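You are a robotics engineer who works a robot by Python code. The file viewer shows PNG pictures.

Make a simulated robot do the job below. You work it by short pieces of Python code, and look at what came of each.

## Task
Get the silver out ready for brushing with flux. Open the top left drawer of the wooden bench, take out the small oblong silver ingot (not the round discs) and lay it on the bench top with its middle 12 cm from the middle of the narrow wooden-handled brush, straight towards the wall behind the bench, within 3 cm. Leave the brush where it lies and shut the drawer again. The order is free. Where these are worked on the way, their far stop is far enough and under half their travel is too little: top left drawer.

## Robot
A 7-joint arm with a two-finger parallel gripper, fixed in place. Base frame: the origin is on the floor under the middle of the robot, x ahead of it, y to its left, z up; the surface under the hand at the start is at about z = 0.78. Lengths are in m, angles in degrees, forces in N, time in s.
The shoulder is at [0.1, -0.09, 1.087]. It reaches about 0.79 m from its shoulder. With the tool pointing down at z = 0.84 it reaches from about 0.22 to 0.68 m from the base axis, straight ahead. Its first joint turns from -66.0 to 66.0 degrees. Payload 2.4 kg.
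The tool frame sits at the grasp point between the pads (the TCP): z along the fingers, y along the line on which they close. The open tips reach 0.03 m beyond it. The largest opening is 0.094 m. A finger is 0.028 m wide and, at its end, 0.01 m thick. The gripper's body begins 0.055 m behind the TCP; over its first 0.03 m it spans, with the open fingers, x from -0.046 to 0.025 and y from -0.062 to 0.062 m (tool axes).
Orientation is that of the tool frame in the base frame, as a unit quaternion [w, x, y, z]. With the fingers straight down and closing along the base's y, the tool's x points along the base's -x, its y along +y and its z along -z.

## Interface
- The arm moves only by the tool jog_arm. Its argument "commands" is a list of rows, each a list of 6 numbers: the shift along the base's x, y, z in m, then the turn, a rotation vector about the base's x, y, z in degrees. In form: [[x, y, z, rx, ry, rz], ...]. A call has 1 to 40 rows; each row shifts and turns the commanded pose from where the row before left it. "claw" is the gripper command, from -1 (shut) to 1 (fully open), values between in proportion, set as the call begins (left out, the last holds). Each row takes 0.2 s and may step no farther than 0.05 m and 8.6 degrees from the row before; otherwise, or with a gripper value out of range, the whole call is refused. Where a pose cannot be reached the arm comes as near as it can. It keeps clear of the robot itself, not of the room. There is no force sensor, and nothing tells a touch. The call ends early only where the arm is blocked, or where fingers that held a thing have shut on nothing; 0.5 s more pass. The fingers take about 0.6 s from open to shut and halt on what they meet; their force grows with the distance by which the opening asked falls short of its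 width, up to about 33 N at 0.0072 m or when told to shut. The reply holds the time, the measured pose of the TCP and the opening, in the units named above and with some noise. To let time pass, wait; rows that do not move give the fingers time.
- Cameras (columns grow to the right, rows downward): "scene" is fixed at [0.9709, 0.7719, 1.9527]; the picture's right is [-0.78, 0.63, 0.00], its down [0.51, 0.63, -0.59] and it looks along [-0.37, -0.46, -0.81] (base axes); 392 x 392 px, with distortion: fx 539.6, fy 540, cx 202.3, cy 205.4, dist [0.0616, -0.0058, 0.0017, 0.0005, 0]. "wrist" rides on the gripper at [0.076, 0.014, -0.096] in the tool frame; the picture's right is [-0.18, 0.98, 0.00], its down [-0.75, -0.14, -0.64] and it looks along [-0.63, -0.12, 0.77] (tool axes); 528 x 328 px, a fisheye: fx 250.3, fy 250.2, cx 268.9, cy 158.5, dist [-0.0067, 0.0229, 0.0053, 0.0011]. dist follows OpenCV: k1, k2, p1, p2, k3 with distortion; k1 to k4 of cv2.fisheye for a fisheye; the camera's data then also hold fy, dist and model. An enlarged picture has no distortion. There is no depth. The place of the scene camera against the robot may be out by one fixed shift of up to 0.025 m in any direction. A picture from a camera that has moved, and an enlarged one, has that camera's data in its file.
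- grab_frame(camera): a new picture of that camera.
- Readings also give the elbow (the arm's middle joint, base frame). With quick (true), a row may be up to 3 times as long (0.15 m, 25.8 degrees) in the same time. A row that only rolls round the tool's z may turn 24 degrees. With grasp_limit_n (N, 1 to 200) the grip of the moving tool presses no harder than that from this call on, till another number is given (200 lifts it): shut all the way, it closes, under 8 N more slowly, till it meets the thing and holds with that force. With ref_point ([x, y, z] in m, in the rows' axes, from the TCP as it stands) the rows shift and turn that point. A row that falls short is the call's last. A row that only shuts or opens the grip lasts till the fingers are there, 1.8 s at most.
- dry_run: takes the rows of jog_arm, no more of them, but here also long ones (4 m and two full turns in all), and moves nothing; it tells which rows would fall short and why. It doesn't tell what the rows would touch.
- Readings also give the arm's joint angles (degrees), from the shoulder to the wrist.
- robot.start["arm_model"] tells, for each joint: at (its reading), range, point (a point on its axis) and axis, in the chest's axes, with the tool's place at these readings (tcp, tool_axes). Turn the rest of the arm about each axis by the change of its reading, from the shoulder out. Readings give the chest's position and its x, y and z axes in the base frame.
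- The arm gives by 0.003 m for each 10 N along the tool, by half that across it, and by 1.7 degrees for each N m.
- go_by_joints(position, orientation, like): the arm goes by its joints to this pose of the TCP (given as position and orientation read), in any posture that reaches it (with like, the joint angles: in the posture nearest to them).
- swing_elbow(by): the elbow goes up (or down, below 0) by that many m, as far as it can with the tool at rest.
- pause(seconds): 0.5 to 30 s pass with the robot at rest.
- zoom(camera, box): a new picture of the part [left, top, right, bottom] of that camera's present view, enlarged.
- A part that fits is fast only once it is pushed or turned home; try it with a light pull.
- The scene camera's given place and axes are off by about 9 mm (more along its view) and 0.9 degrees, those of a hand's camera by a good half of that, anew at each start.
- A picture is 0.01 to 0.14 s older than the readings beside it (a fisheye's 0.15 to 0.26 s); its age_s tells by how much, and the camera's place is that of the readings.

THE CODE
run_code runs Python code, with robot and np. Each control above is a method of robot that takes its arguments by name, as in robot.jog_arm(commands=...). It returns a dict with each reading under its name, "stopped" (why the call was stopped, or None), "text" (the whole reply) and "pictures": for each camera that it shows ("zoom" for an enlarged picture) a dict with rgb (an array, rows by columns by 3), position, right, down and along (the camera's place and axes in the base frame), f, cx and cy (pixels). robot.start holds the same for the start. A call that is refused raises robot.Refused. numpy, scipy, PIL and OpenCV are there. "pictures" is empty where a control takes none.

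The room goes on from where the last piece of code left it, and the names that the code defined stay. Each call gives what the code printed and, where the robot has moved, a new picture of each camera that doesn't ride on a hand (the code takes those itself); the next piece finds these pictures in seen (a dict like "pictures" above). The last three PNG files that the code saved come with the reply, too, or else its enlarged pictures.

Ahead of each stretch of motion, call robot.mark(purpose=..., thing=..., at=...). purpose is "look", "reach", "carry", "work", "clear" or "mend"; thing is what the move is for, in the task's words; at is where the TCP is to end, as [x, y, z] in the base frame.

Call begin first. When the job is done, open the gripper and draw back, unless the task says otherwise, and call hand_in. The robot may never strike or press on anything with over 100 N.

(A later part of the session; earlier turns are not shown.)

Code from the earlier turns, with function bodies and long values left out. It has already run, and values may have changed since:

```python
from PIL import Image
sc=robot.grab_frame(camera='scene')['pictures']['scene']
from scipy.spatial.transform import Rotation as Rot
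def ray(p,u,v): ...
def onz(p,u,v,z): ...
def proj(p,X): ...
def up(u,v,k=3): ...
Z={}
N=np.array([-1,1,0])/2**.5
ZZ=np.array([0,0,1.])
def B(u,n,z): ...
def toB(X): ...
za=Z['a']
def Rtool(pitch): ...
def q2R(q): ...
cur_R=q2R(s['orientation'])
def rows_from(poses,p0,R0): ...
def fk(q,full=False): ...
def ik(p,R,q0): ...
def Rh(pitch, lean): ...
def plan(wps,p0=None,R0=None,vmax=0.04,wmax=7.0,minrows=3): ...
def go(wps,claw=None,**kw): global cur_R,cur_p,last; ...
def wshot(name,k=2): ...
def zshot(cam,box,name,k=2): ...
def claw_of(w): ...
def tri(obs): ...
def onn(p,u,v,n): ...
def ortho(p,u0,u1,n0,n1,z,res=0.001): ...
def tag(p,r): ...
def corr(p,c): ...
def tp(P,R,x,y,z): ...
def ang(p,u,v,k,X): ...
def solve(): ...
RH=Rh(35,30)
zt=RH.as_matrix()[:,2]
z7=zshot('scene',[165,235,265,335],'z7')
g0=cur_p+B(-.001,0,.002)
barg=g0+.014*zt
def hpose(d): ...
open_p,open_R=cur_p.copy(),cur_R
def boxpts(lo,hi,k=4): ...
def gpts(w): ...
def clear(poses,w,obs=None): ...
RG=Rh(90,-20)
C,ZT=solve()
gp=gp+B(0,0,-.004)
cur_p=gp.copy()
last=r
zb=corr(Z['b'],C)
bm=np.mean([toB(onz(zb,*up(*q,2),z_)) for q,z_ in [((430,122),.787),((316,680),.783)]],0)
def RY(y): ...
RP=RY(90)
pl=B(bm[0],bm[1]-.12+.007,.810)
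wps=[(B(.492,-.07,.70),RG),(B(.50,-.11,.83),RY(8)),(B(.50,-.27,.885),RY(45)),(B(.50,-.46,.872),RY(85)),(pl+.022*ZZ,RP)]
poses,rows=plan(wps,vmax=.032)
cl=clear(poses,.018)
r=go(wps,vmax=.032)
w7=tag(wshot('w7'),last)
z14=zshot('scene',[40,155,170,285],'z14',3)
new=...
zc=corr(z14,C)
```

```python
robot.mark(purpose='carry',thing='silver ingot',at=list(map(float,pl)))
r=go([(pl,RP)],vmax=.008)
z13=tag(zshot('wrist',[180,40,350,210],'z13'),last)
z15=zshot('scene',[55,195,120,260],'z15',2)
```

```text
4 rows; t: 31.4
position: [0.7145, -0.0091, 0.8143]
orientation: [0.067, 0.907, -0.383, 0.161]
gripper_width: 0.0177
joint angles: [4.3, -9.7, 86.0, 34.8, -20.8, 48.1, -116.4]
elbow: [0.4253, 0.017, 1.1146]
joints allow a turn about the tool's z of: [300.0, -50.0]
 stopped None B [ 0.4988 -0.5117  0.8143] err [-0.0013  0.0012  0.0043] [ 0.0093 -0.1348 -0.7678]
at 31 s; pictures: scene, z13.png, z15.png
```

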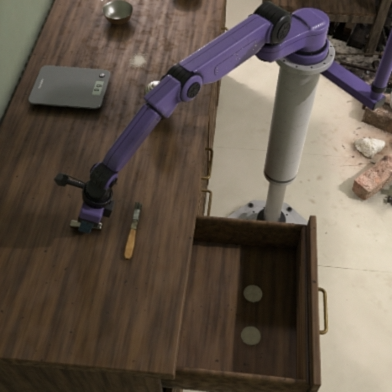

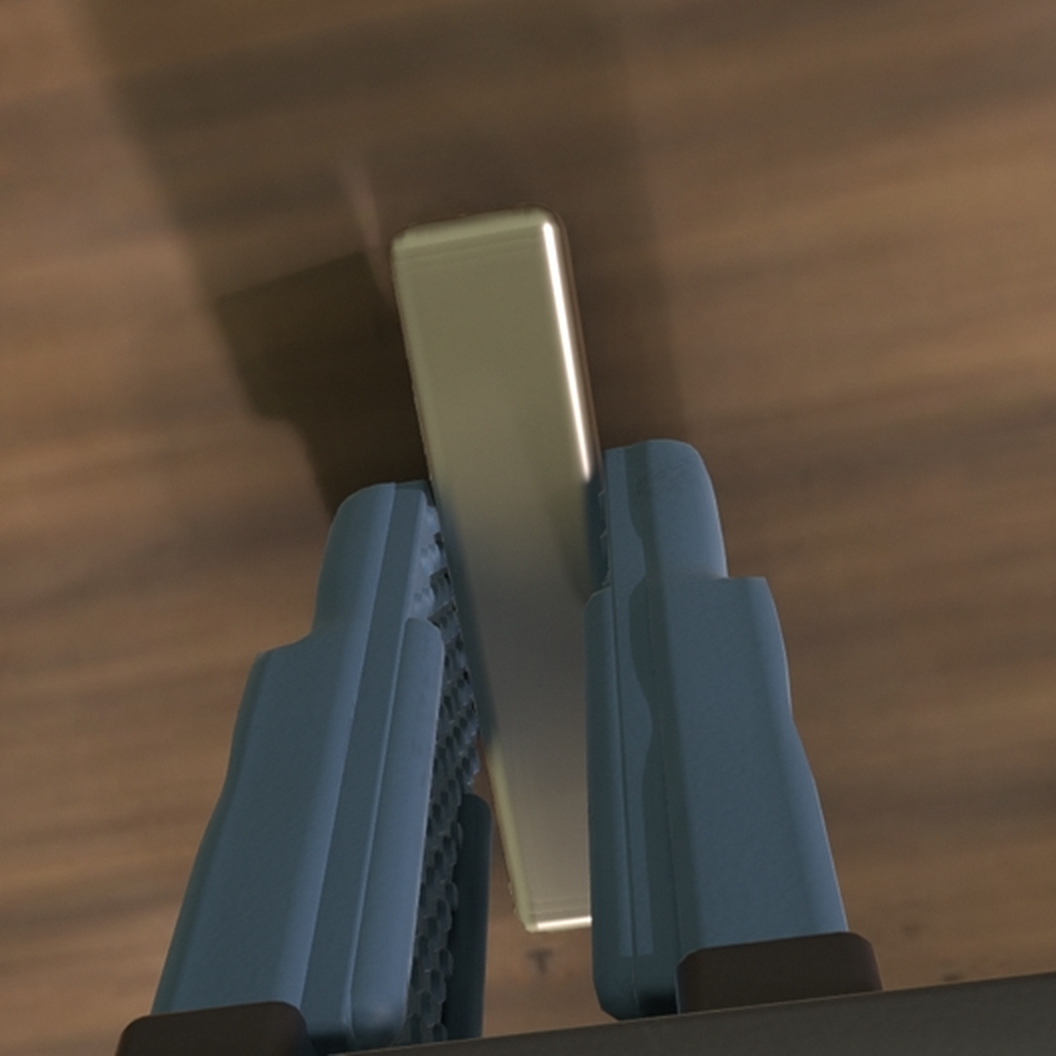

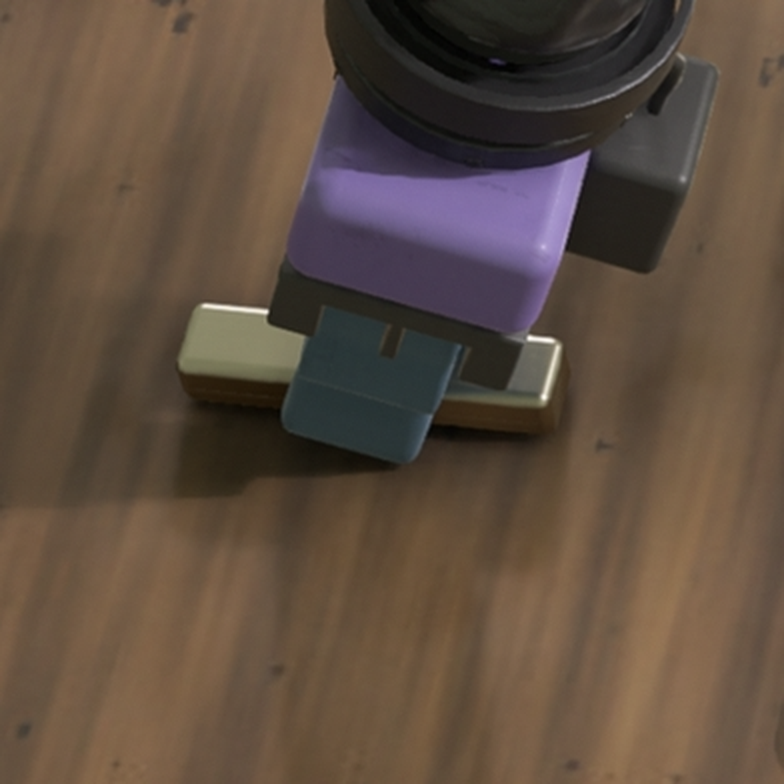

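```python
RO=Rh(42,30); zo=RO.as_matrix()[:,2]
bar_open=barg+.339*N+.001*ZZ
gopen=bar_open-.014*zo; print(toB(gopen),toB(open_p))
p_up=pl+B(0,.008,.05)
wps=[(p_up,RP),(B(.505,-.40,.895),RY(72)),(B(.52,-.17,.885),Rot.from_euler('z',28,degrees=True)*Rh(86,-10)),(B(.53,.05,.84),Rh(72,8)),(B(.54,.138,.765),Rh(53,22)),(gopen-.045*zo,RO)]
poses,rows=plan(wps,p0=pl+.004*ZZ,vmax=.038)
cl=clear(poses[1:],.028); print(len(rows),cl, robot.dry_run(commands=rows)['text'])
print(np.array([toB(p) for p,R in poses[:5]]))
assert min(cl.values())>.015
robot.mark(purpose='clear',thing='silver ingot',at=list(map(float,p_up)))
r=robot.jog_arm(commands=[[0,0,.004,0,0,0]]+[[0]*6]*2,claw=claw_of(.029)); cur_p=pl+.004*ZZ; print(r['gripper_width'],r['stopped'])
assert r['gripper_width']>.025
robot.mark(purpose='reach',thing='top left drawer handle',at=list(map(float,gopen)))
r=go(wps,vmax=.038)
w8=tag(wshot('w8'),last)
z16=tag(zshot('wrist',[190,0,350,200],'z16'),last)
z17=zshot('scene',[50,175,160,285],'z17',3)
print([proj(corr(z16,C),B(u,-.235+.339,.638))*2+.5 for u in (.56,.588,.645)])
```

```text
[0.58   0.113  0.6491] [0.5813 0.1135 0.6491]
24 {('fing', 'front'): 0.03, ('fing', 'top'): 0.045} every row is in reach
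[[ 0.5001 -0.5124  0.8254]
 [ 0.5001 -0.507   0.8547]
 [ 0.5007 -0.4872  0.8746]
 [ 0.5026 -0.4466  0.8888]
 [ 0.5048 -0.4035  0.8949]]
0.0284 None
24 rows; t: 37.3
position: [0.293, 0.4934, 0.6742]
orientation: [0.37, -0.432, 0.776, -0.273]
gripper_width: 0.0284
joint angles: [-43.8, -41.3, 106.2, 45.4, -69.4, 60.6, 81.5]
elbow: [0.1196, 0.3637, 1.0121]
joints allow a turn about the tool's z of: [100.0, -260.0]
 stopped None B [0.5561 0.1417 0.6742] err [-0.0014 -0.0003 -0.001 ] [ 0.1716 -0.1808 -0.2971]
[array([493.7824, 485.3507]), array([526.3581, 601.0864]), array([570.1606, 756.7091])]
at 37 s; pictures: scene, w8.png, z16.png, z17.png
```

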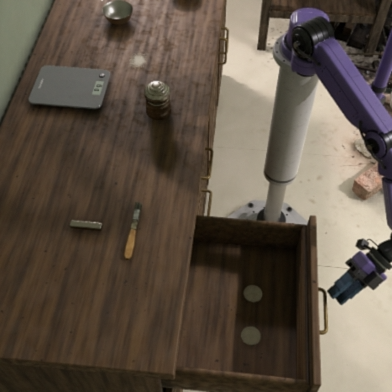

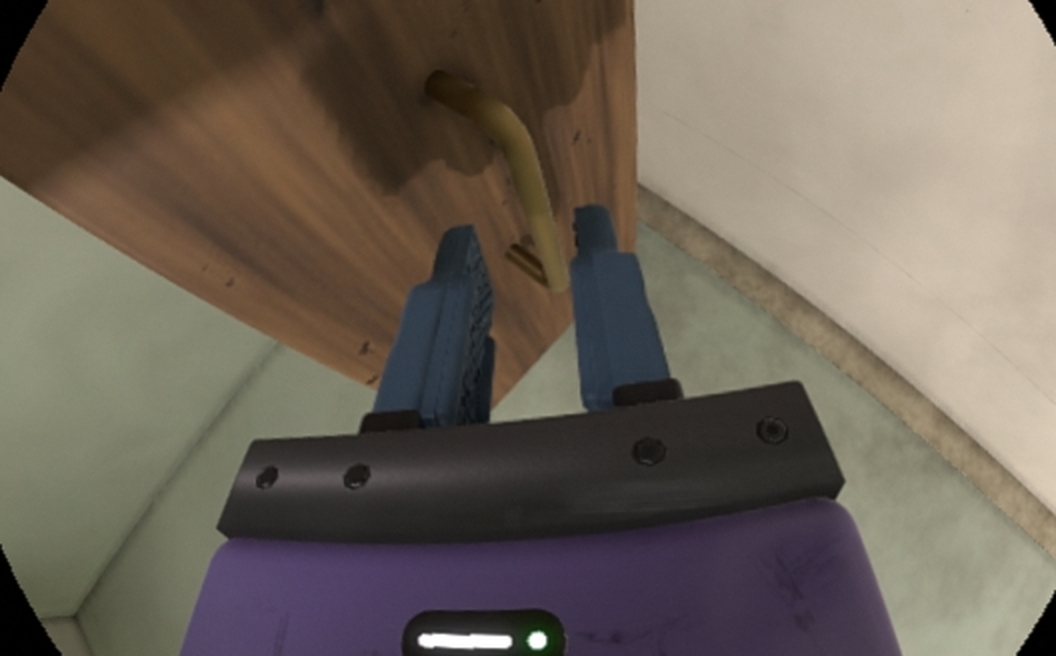

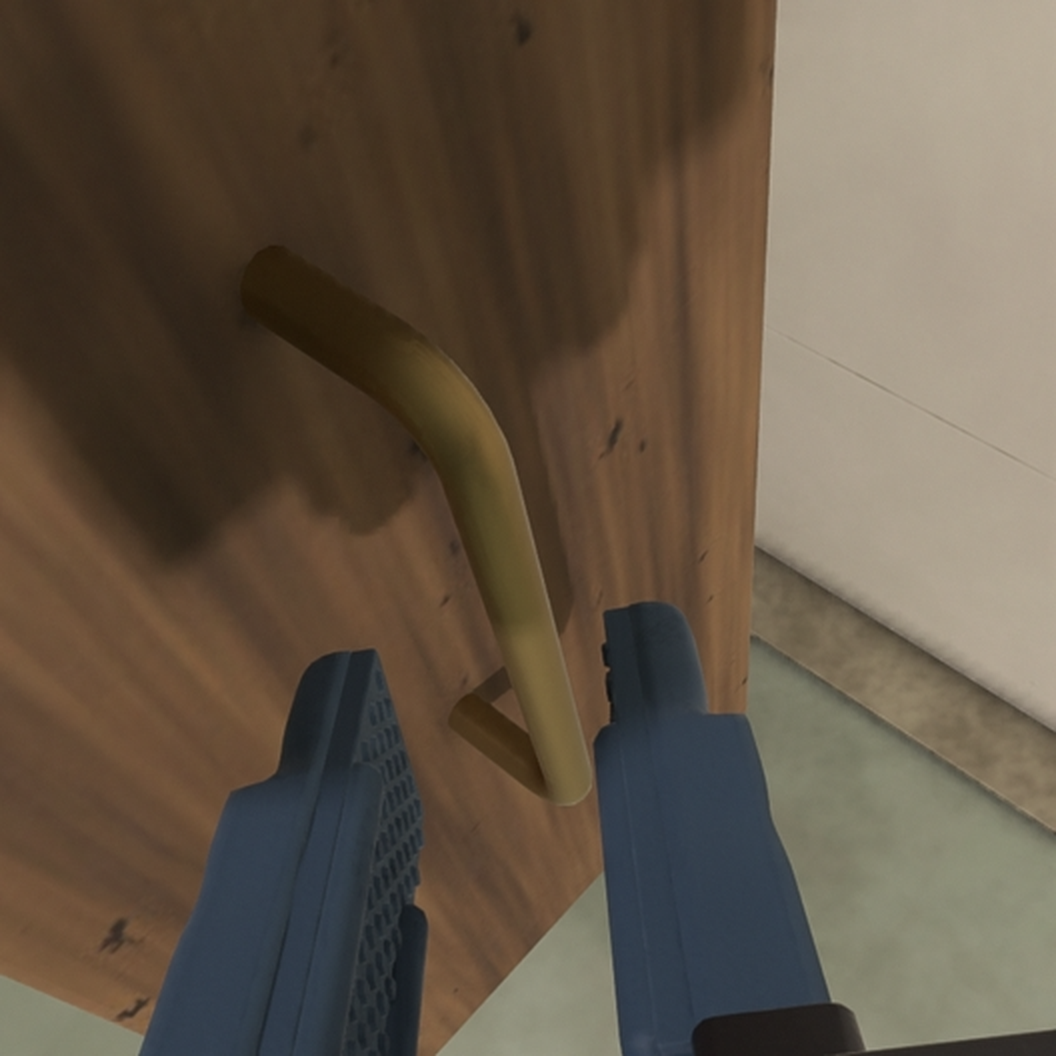

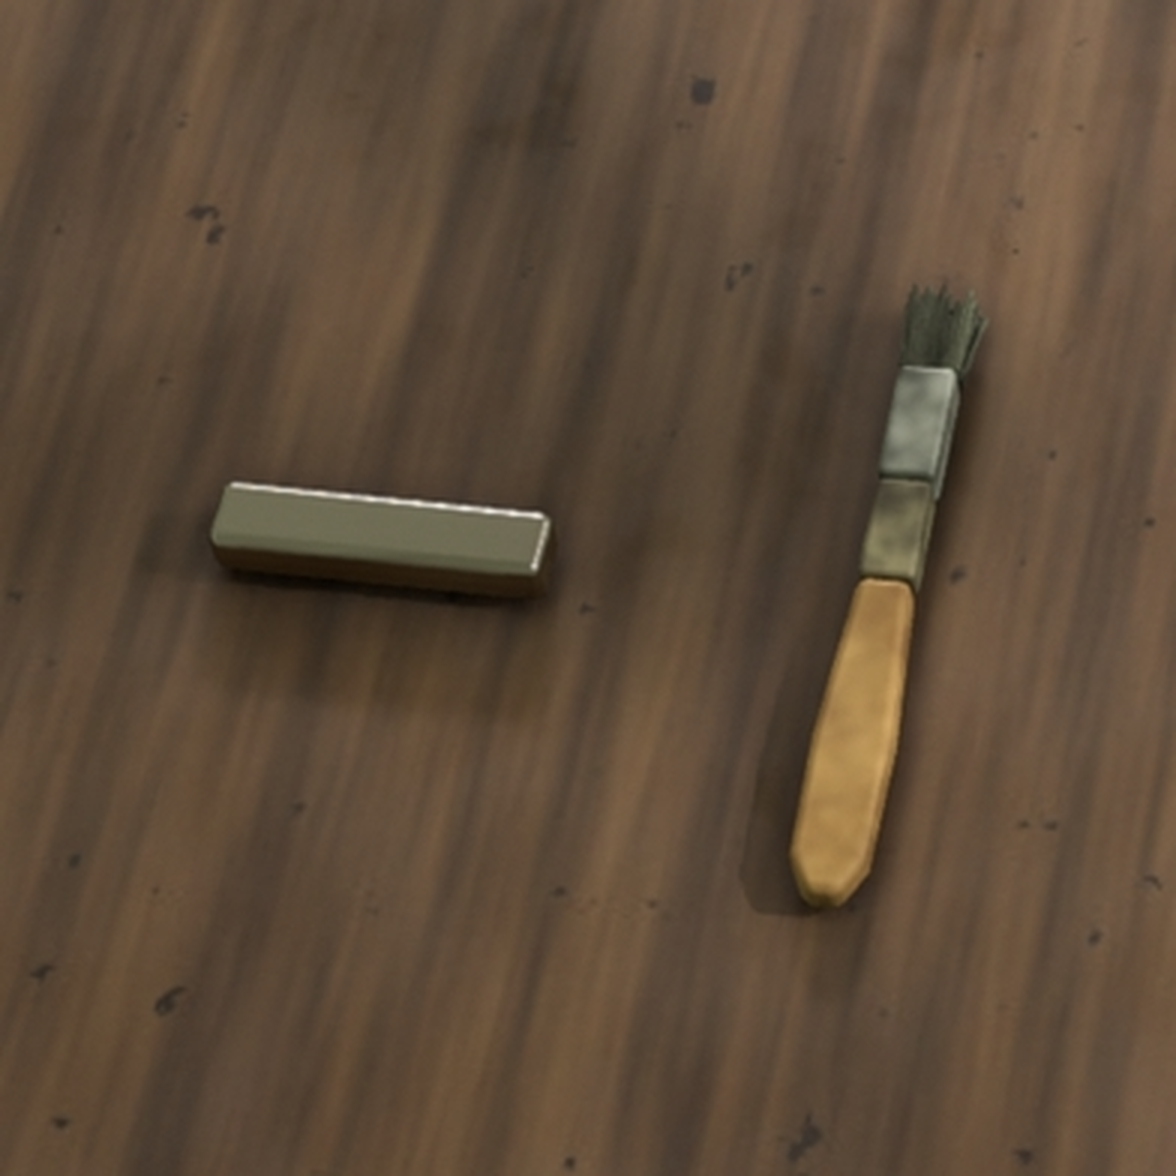

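```python
zc=corr(z17,C)
im=np.mean([toB(onz(zc,*up(*q,3),.792)) for q in [(231,483),(549,513),(536,574),(212,543)]],0)
bm=np.mean([toB(onz(zc,*up(*q,3),z_)) for q,z_ in [((948,298),.790),((825,903),.786)]],0); print(im,bm,im-bm)
robot.mark(purpose='reach',thing='top left drawer handle',at=list(map(float,gopen)))
r=go([(gopen,RO)],vmax=.018)
r=robot.jog_arm(commands=[[0]*6],claw=-1,grasp_limit_n=22); last=r; print(r['gripper_width'],r['stopped'],toB(np.array(r['position'])-cur_p))
assert .007<r['gripper_width']<.013
robot.mark(purpose='work',thing='top left drawer',at=list(map(float,g0)))
steps=np.array([.005,.012]+[.02]*14+[.017,.013,.009,.006,.004]); steps*=(.339+.008)/steps.sum()
poses=[hpose(d) for d in .339-np.cumsum(steps)]
rows=rows_from(poses,cur_p,cur_R); d=robot.dry_run(commands=rows)['text']; print(d); assert 'every row' in d
r=robot.jog_arm(commands=rows); last=r
if r['stopped']: cur_p,cur_R=np.array(r['position']),q2R(r['orientation'])
else: cur_p,cur_R=poses[-1]
print(r['text'],r['stopped'],toB(np.array(r['position'])),toB(np.array(r['position'])-poses[-1][0]))
w9=tag(wshot('w9'),last)
z18=zshot('scene',[165,235,265,335],'z18')
Image.fromarray(np.hstack([z7['rgb'],z18['rgb']])).resize((1568,784),Image.LANCZOS).save('cmp.png')
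```

```text
[ 0.5003 -0.5205  0.792 ] [ 0.5026 -0.3991  0.788 ] [-0.0023 -0.1215  0.004 ]
4 rows; t: 38.5
position: [0.3294, 0.49, 0.6492]
orientation: [0.369, -0.431, 0.777, -0.274]
gripper_width: 0.0284
joint angles: [-46.6, -32.8, 113.9, 34.2, -71.9, 59.0, 76.5]
elbow: [0.1396, 0.3505, 0.979]
joints allow a turn about the tool's z of: [100.0, -250.0]
 stopped None B [0.5794 0.1136 0.6492] err [-0.0006  0.0006  0.0001] [ 0.1064 -0.1307 -0.5091]
0.0101 None [-0.0015 -0.0004 -0.0007]
every row is in reach
t: 44.8
position: [0.5689, 0.248, 0.6467]
orientation: [0.384, -0.442, 0.744, -0.321]
gripper_width: 0.0101
joint angles: [-6.0, -38.7, 110.7, 50.7, -114.8, 50.7, 90.0]
elbow: [0.32, 0.1973, 0.9938]
joints allow a turn about the tool's z of: [100.0, -270.0]
chest position: [-0.0003, 0.0002, 1.1183]
chest axes: [[1.0, 0.0, 0.0003], [0.0, 1.0, 0.0], [-0.0003, 0.0, 1.0]] None [ 0.5776 -0.2269  0.6467] [-0.0024  0.0062 -0.0003]
at 45 s; pictures: scene, w9.png, z18.png, cmp.png
```

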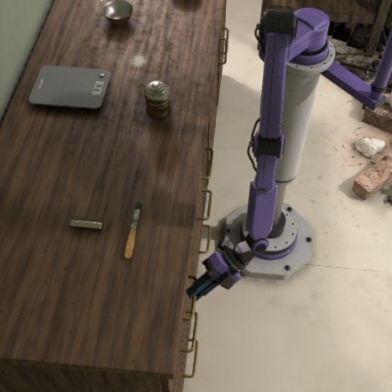

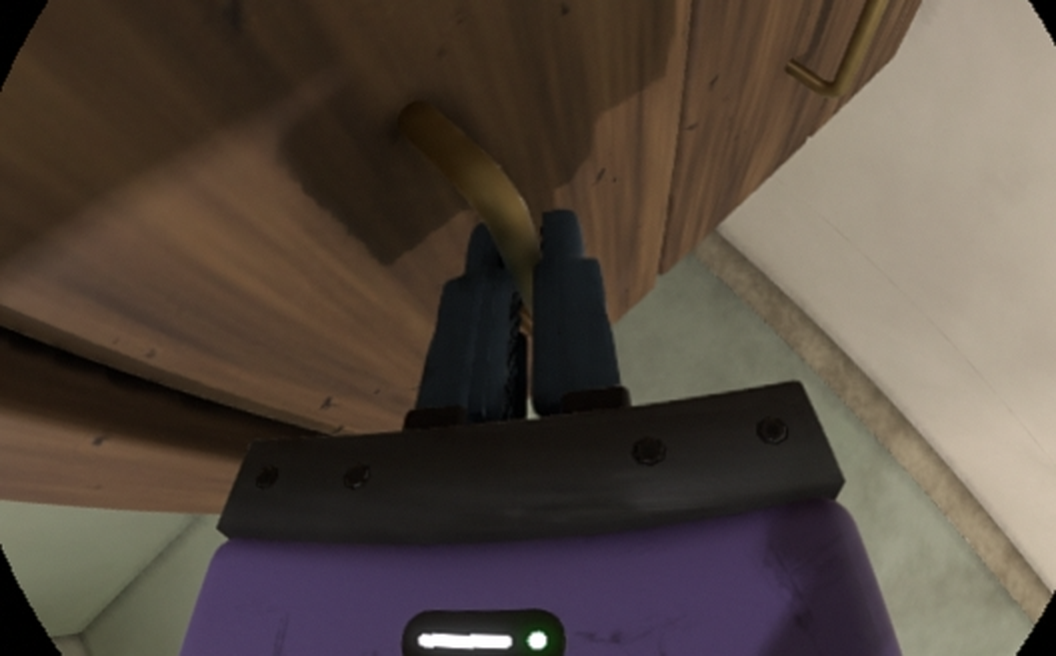

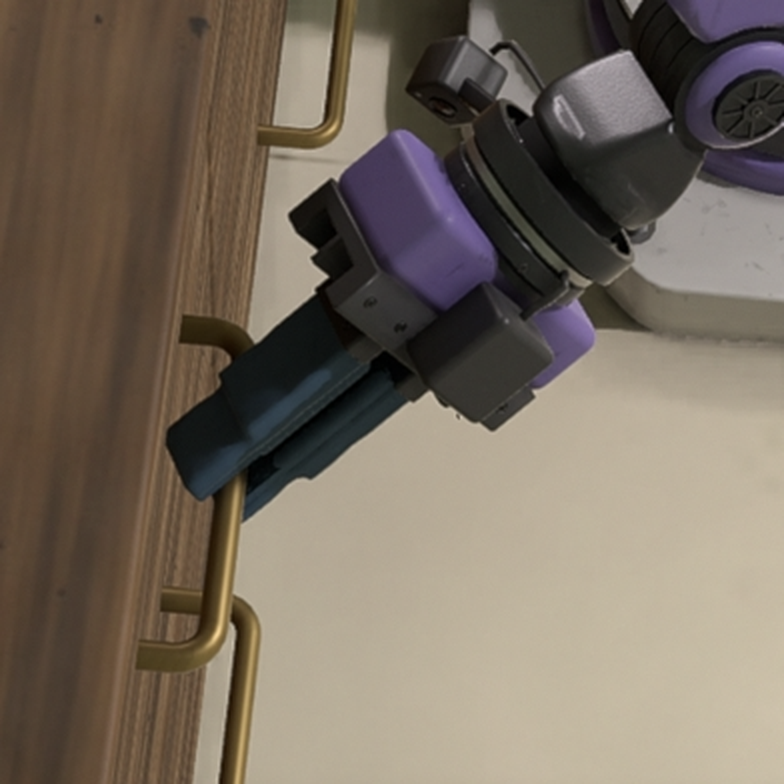

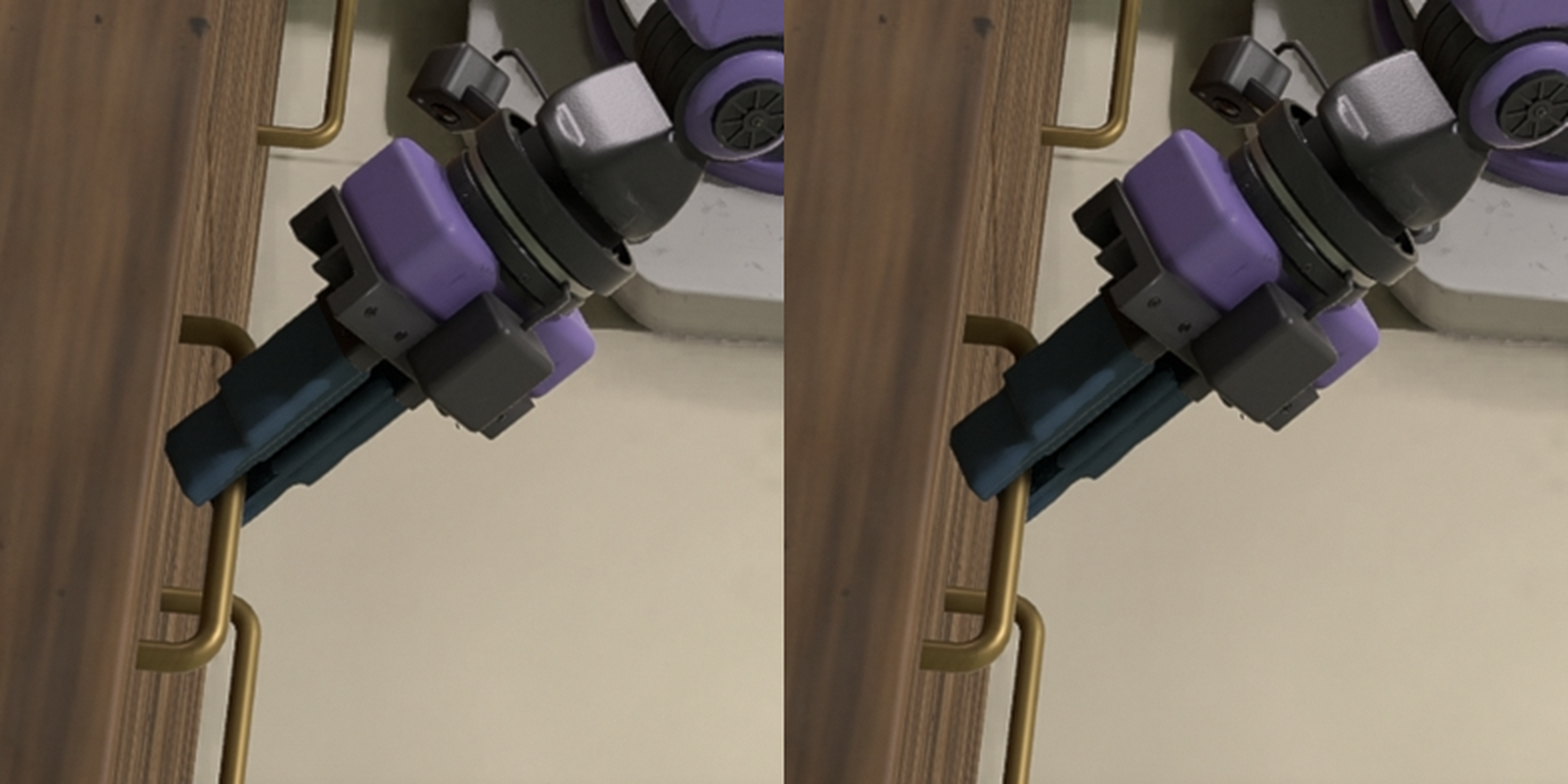

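```python
end=g0-.14*zt+B(0,.01,.02)
robot.mark(purpose='clear',thing='top left drawer handle',at=list(map(float,end)))
r=robot.jog_arm(commands=[list(map(float,np.r_[.006*N,0,0,0]))]+[[0]*6]*2,claw=claw_of(.028)); cur_p=cur_p+.006*N; print(r['gripper_width'],r['stopped'])
assert r['gripper_width']>.022
r=go([(g0-.05*zt,RH)],vmax=.025)
r=go([(end,RH)],claw=1,vmax=.03)
z19=zshot('scene',[150,265,230,392],'z19')
Image.fromarray(np.hstack([za['rgb'],z19['rgb']])).resize((1568,784),Image.LANCZOS).save('cmp.png')
s2=robot.grab_frame(camera='scene')['pictures']['scene']
Image.fromarray(np.hstack([sc['rgb'],s2['rgb']])).resize((1568,784),Image.LANCZOS).save('cmp2.png')
w10=wshot('w10')
```

```text
0.0279 None
4 rows; t: 46.8
position: [0.5269, 0.2564, 0.6717]
orientation: [0.386, -0.432, 0.749, -0.323]
gripper_width: 0.0279
joint angles: [-3.7, -47.7, 103.0, 65.6, -112.1, 55.5, 97.8]
elbow: [0.3079, 0.2245, 1.0272]
joints allow a turn about the tool's z of: [110.0, -270.0]
 stopped None B [ 0.5539 -0.1913  0.6717] err [-0.0011 -0.0017 -0.0001] [ 0.6582 -0.3089 -0.5238]
6 rows; t: 48.4
position: [0.4437, 0.2776, 0.7356]
orientation: [0.385, -0.433, 0.748, -0.324]
gripper_width: 0.0939
joint angles: [-4.1, -60.7, 88.4, 89.3, -104.0, 59.8, 107.4]
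elbow: [0.2587, 0.2742, 1.1001]
joints allow a turn about the tool's z of: [110.0, -290.0]
 stopped None B [ 0.51   -0.1175  0.7356] err [ 0.     -0.0017 -0.0009] [ 0.4418 -0.2805 -0.4693]
at 48 s; pictures: scene, cmp.png, cmp2.png, w10.png
```

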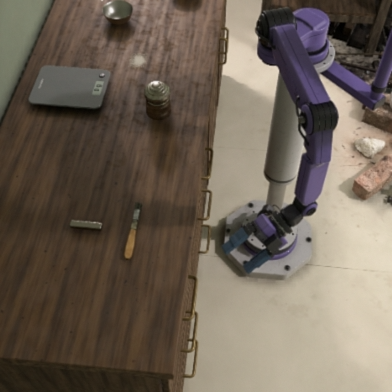

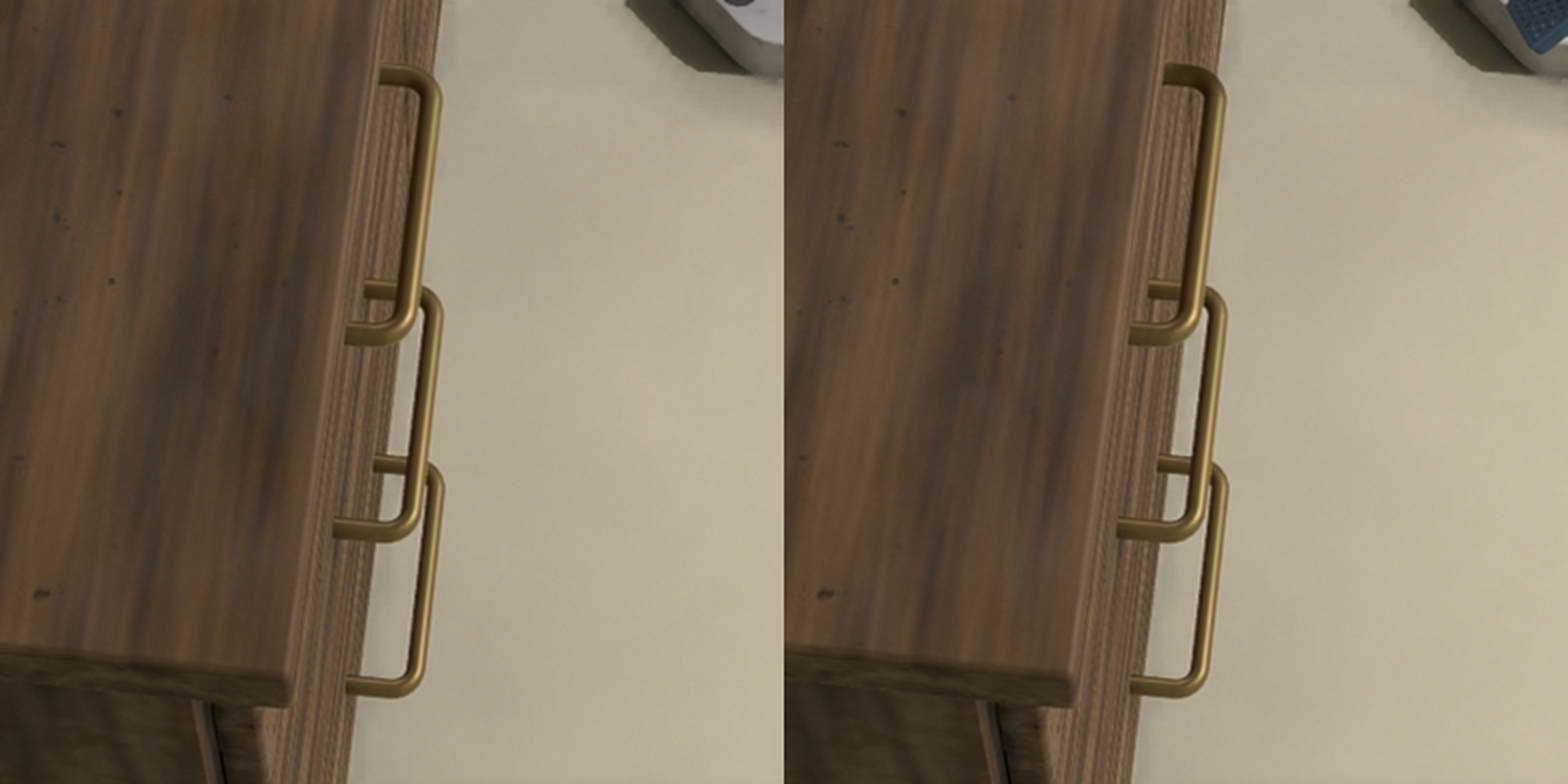

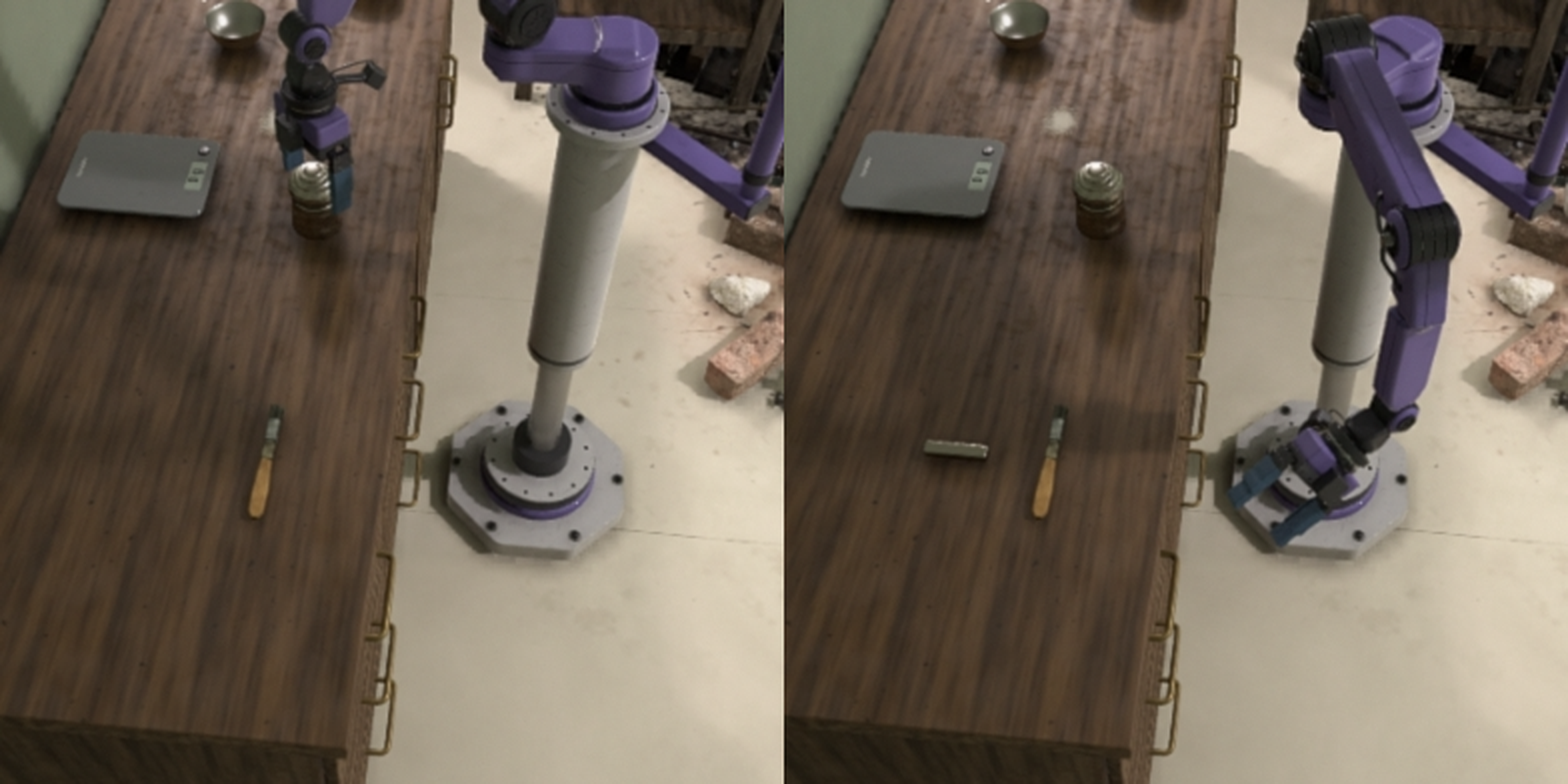

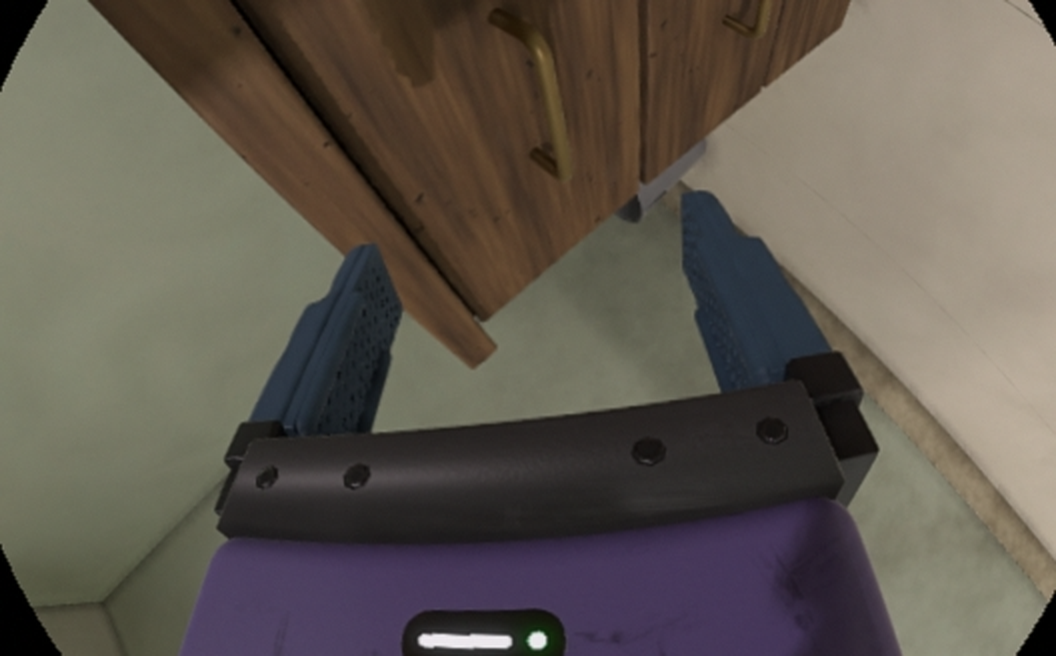

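Request:
hand_in()

```text
Handed in.
```

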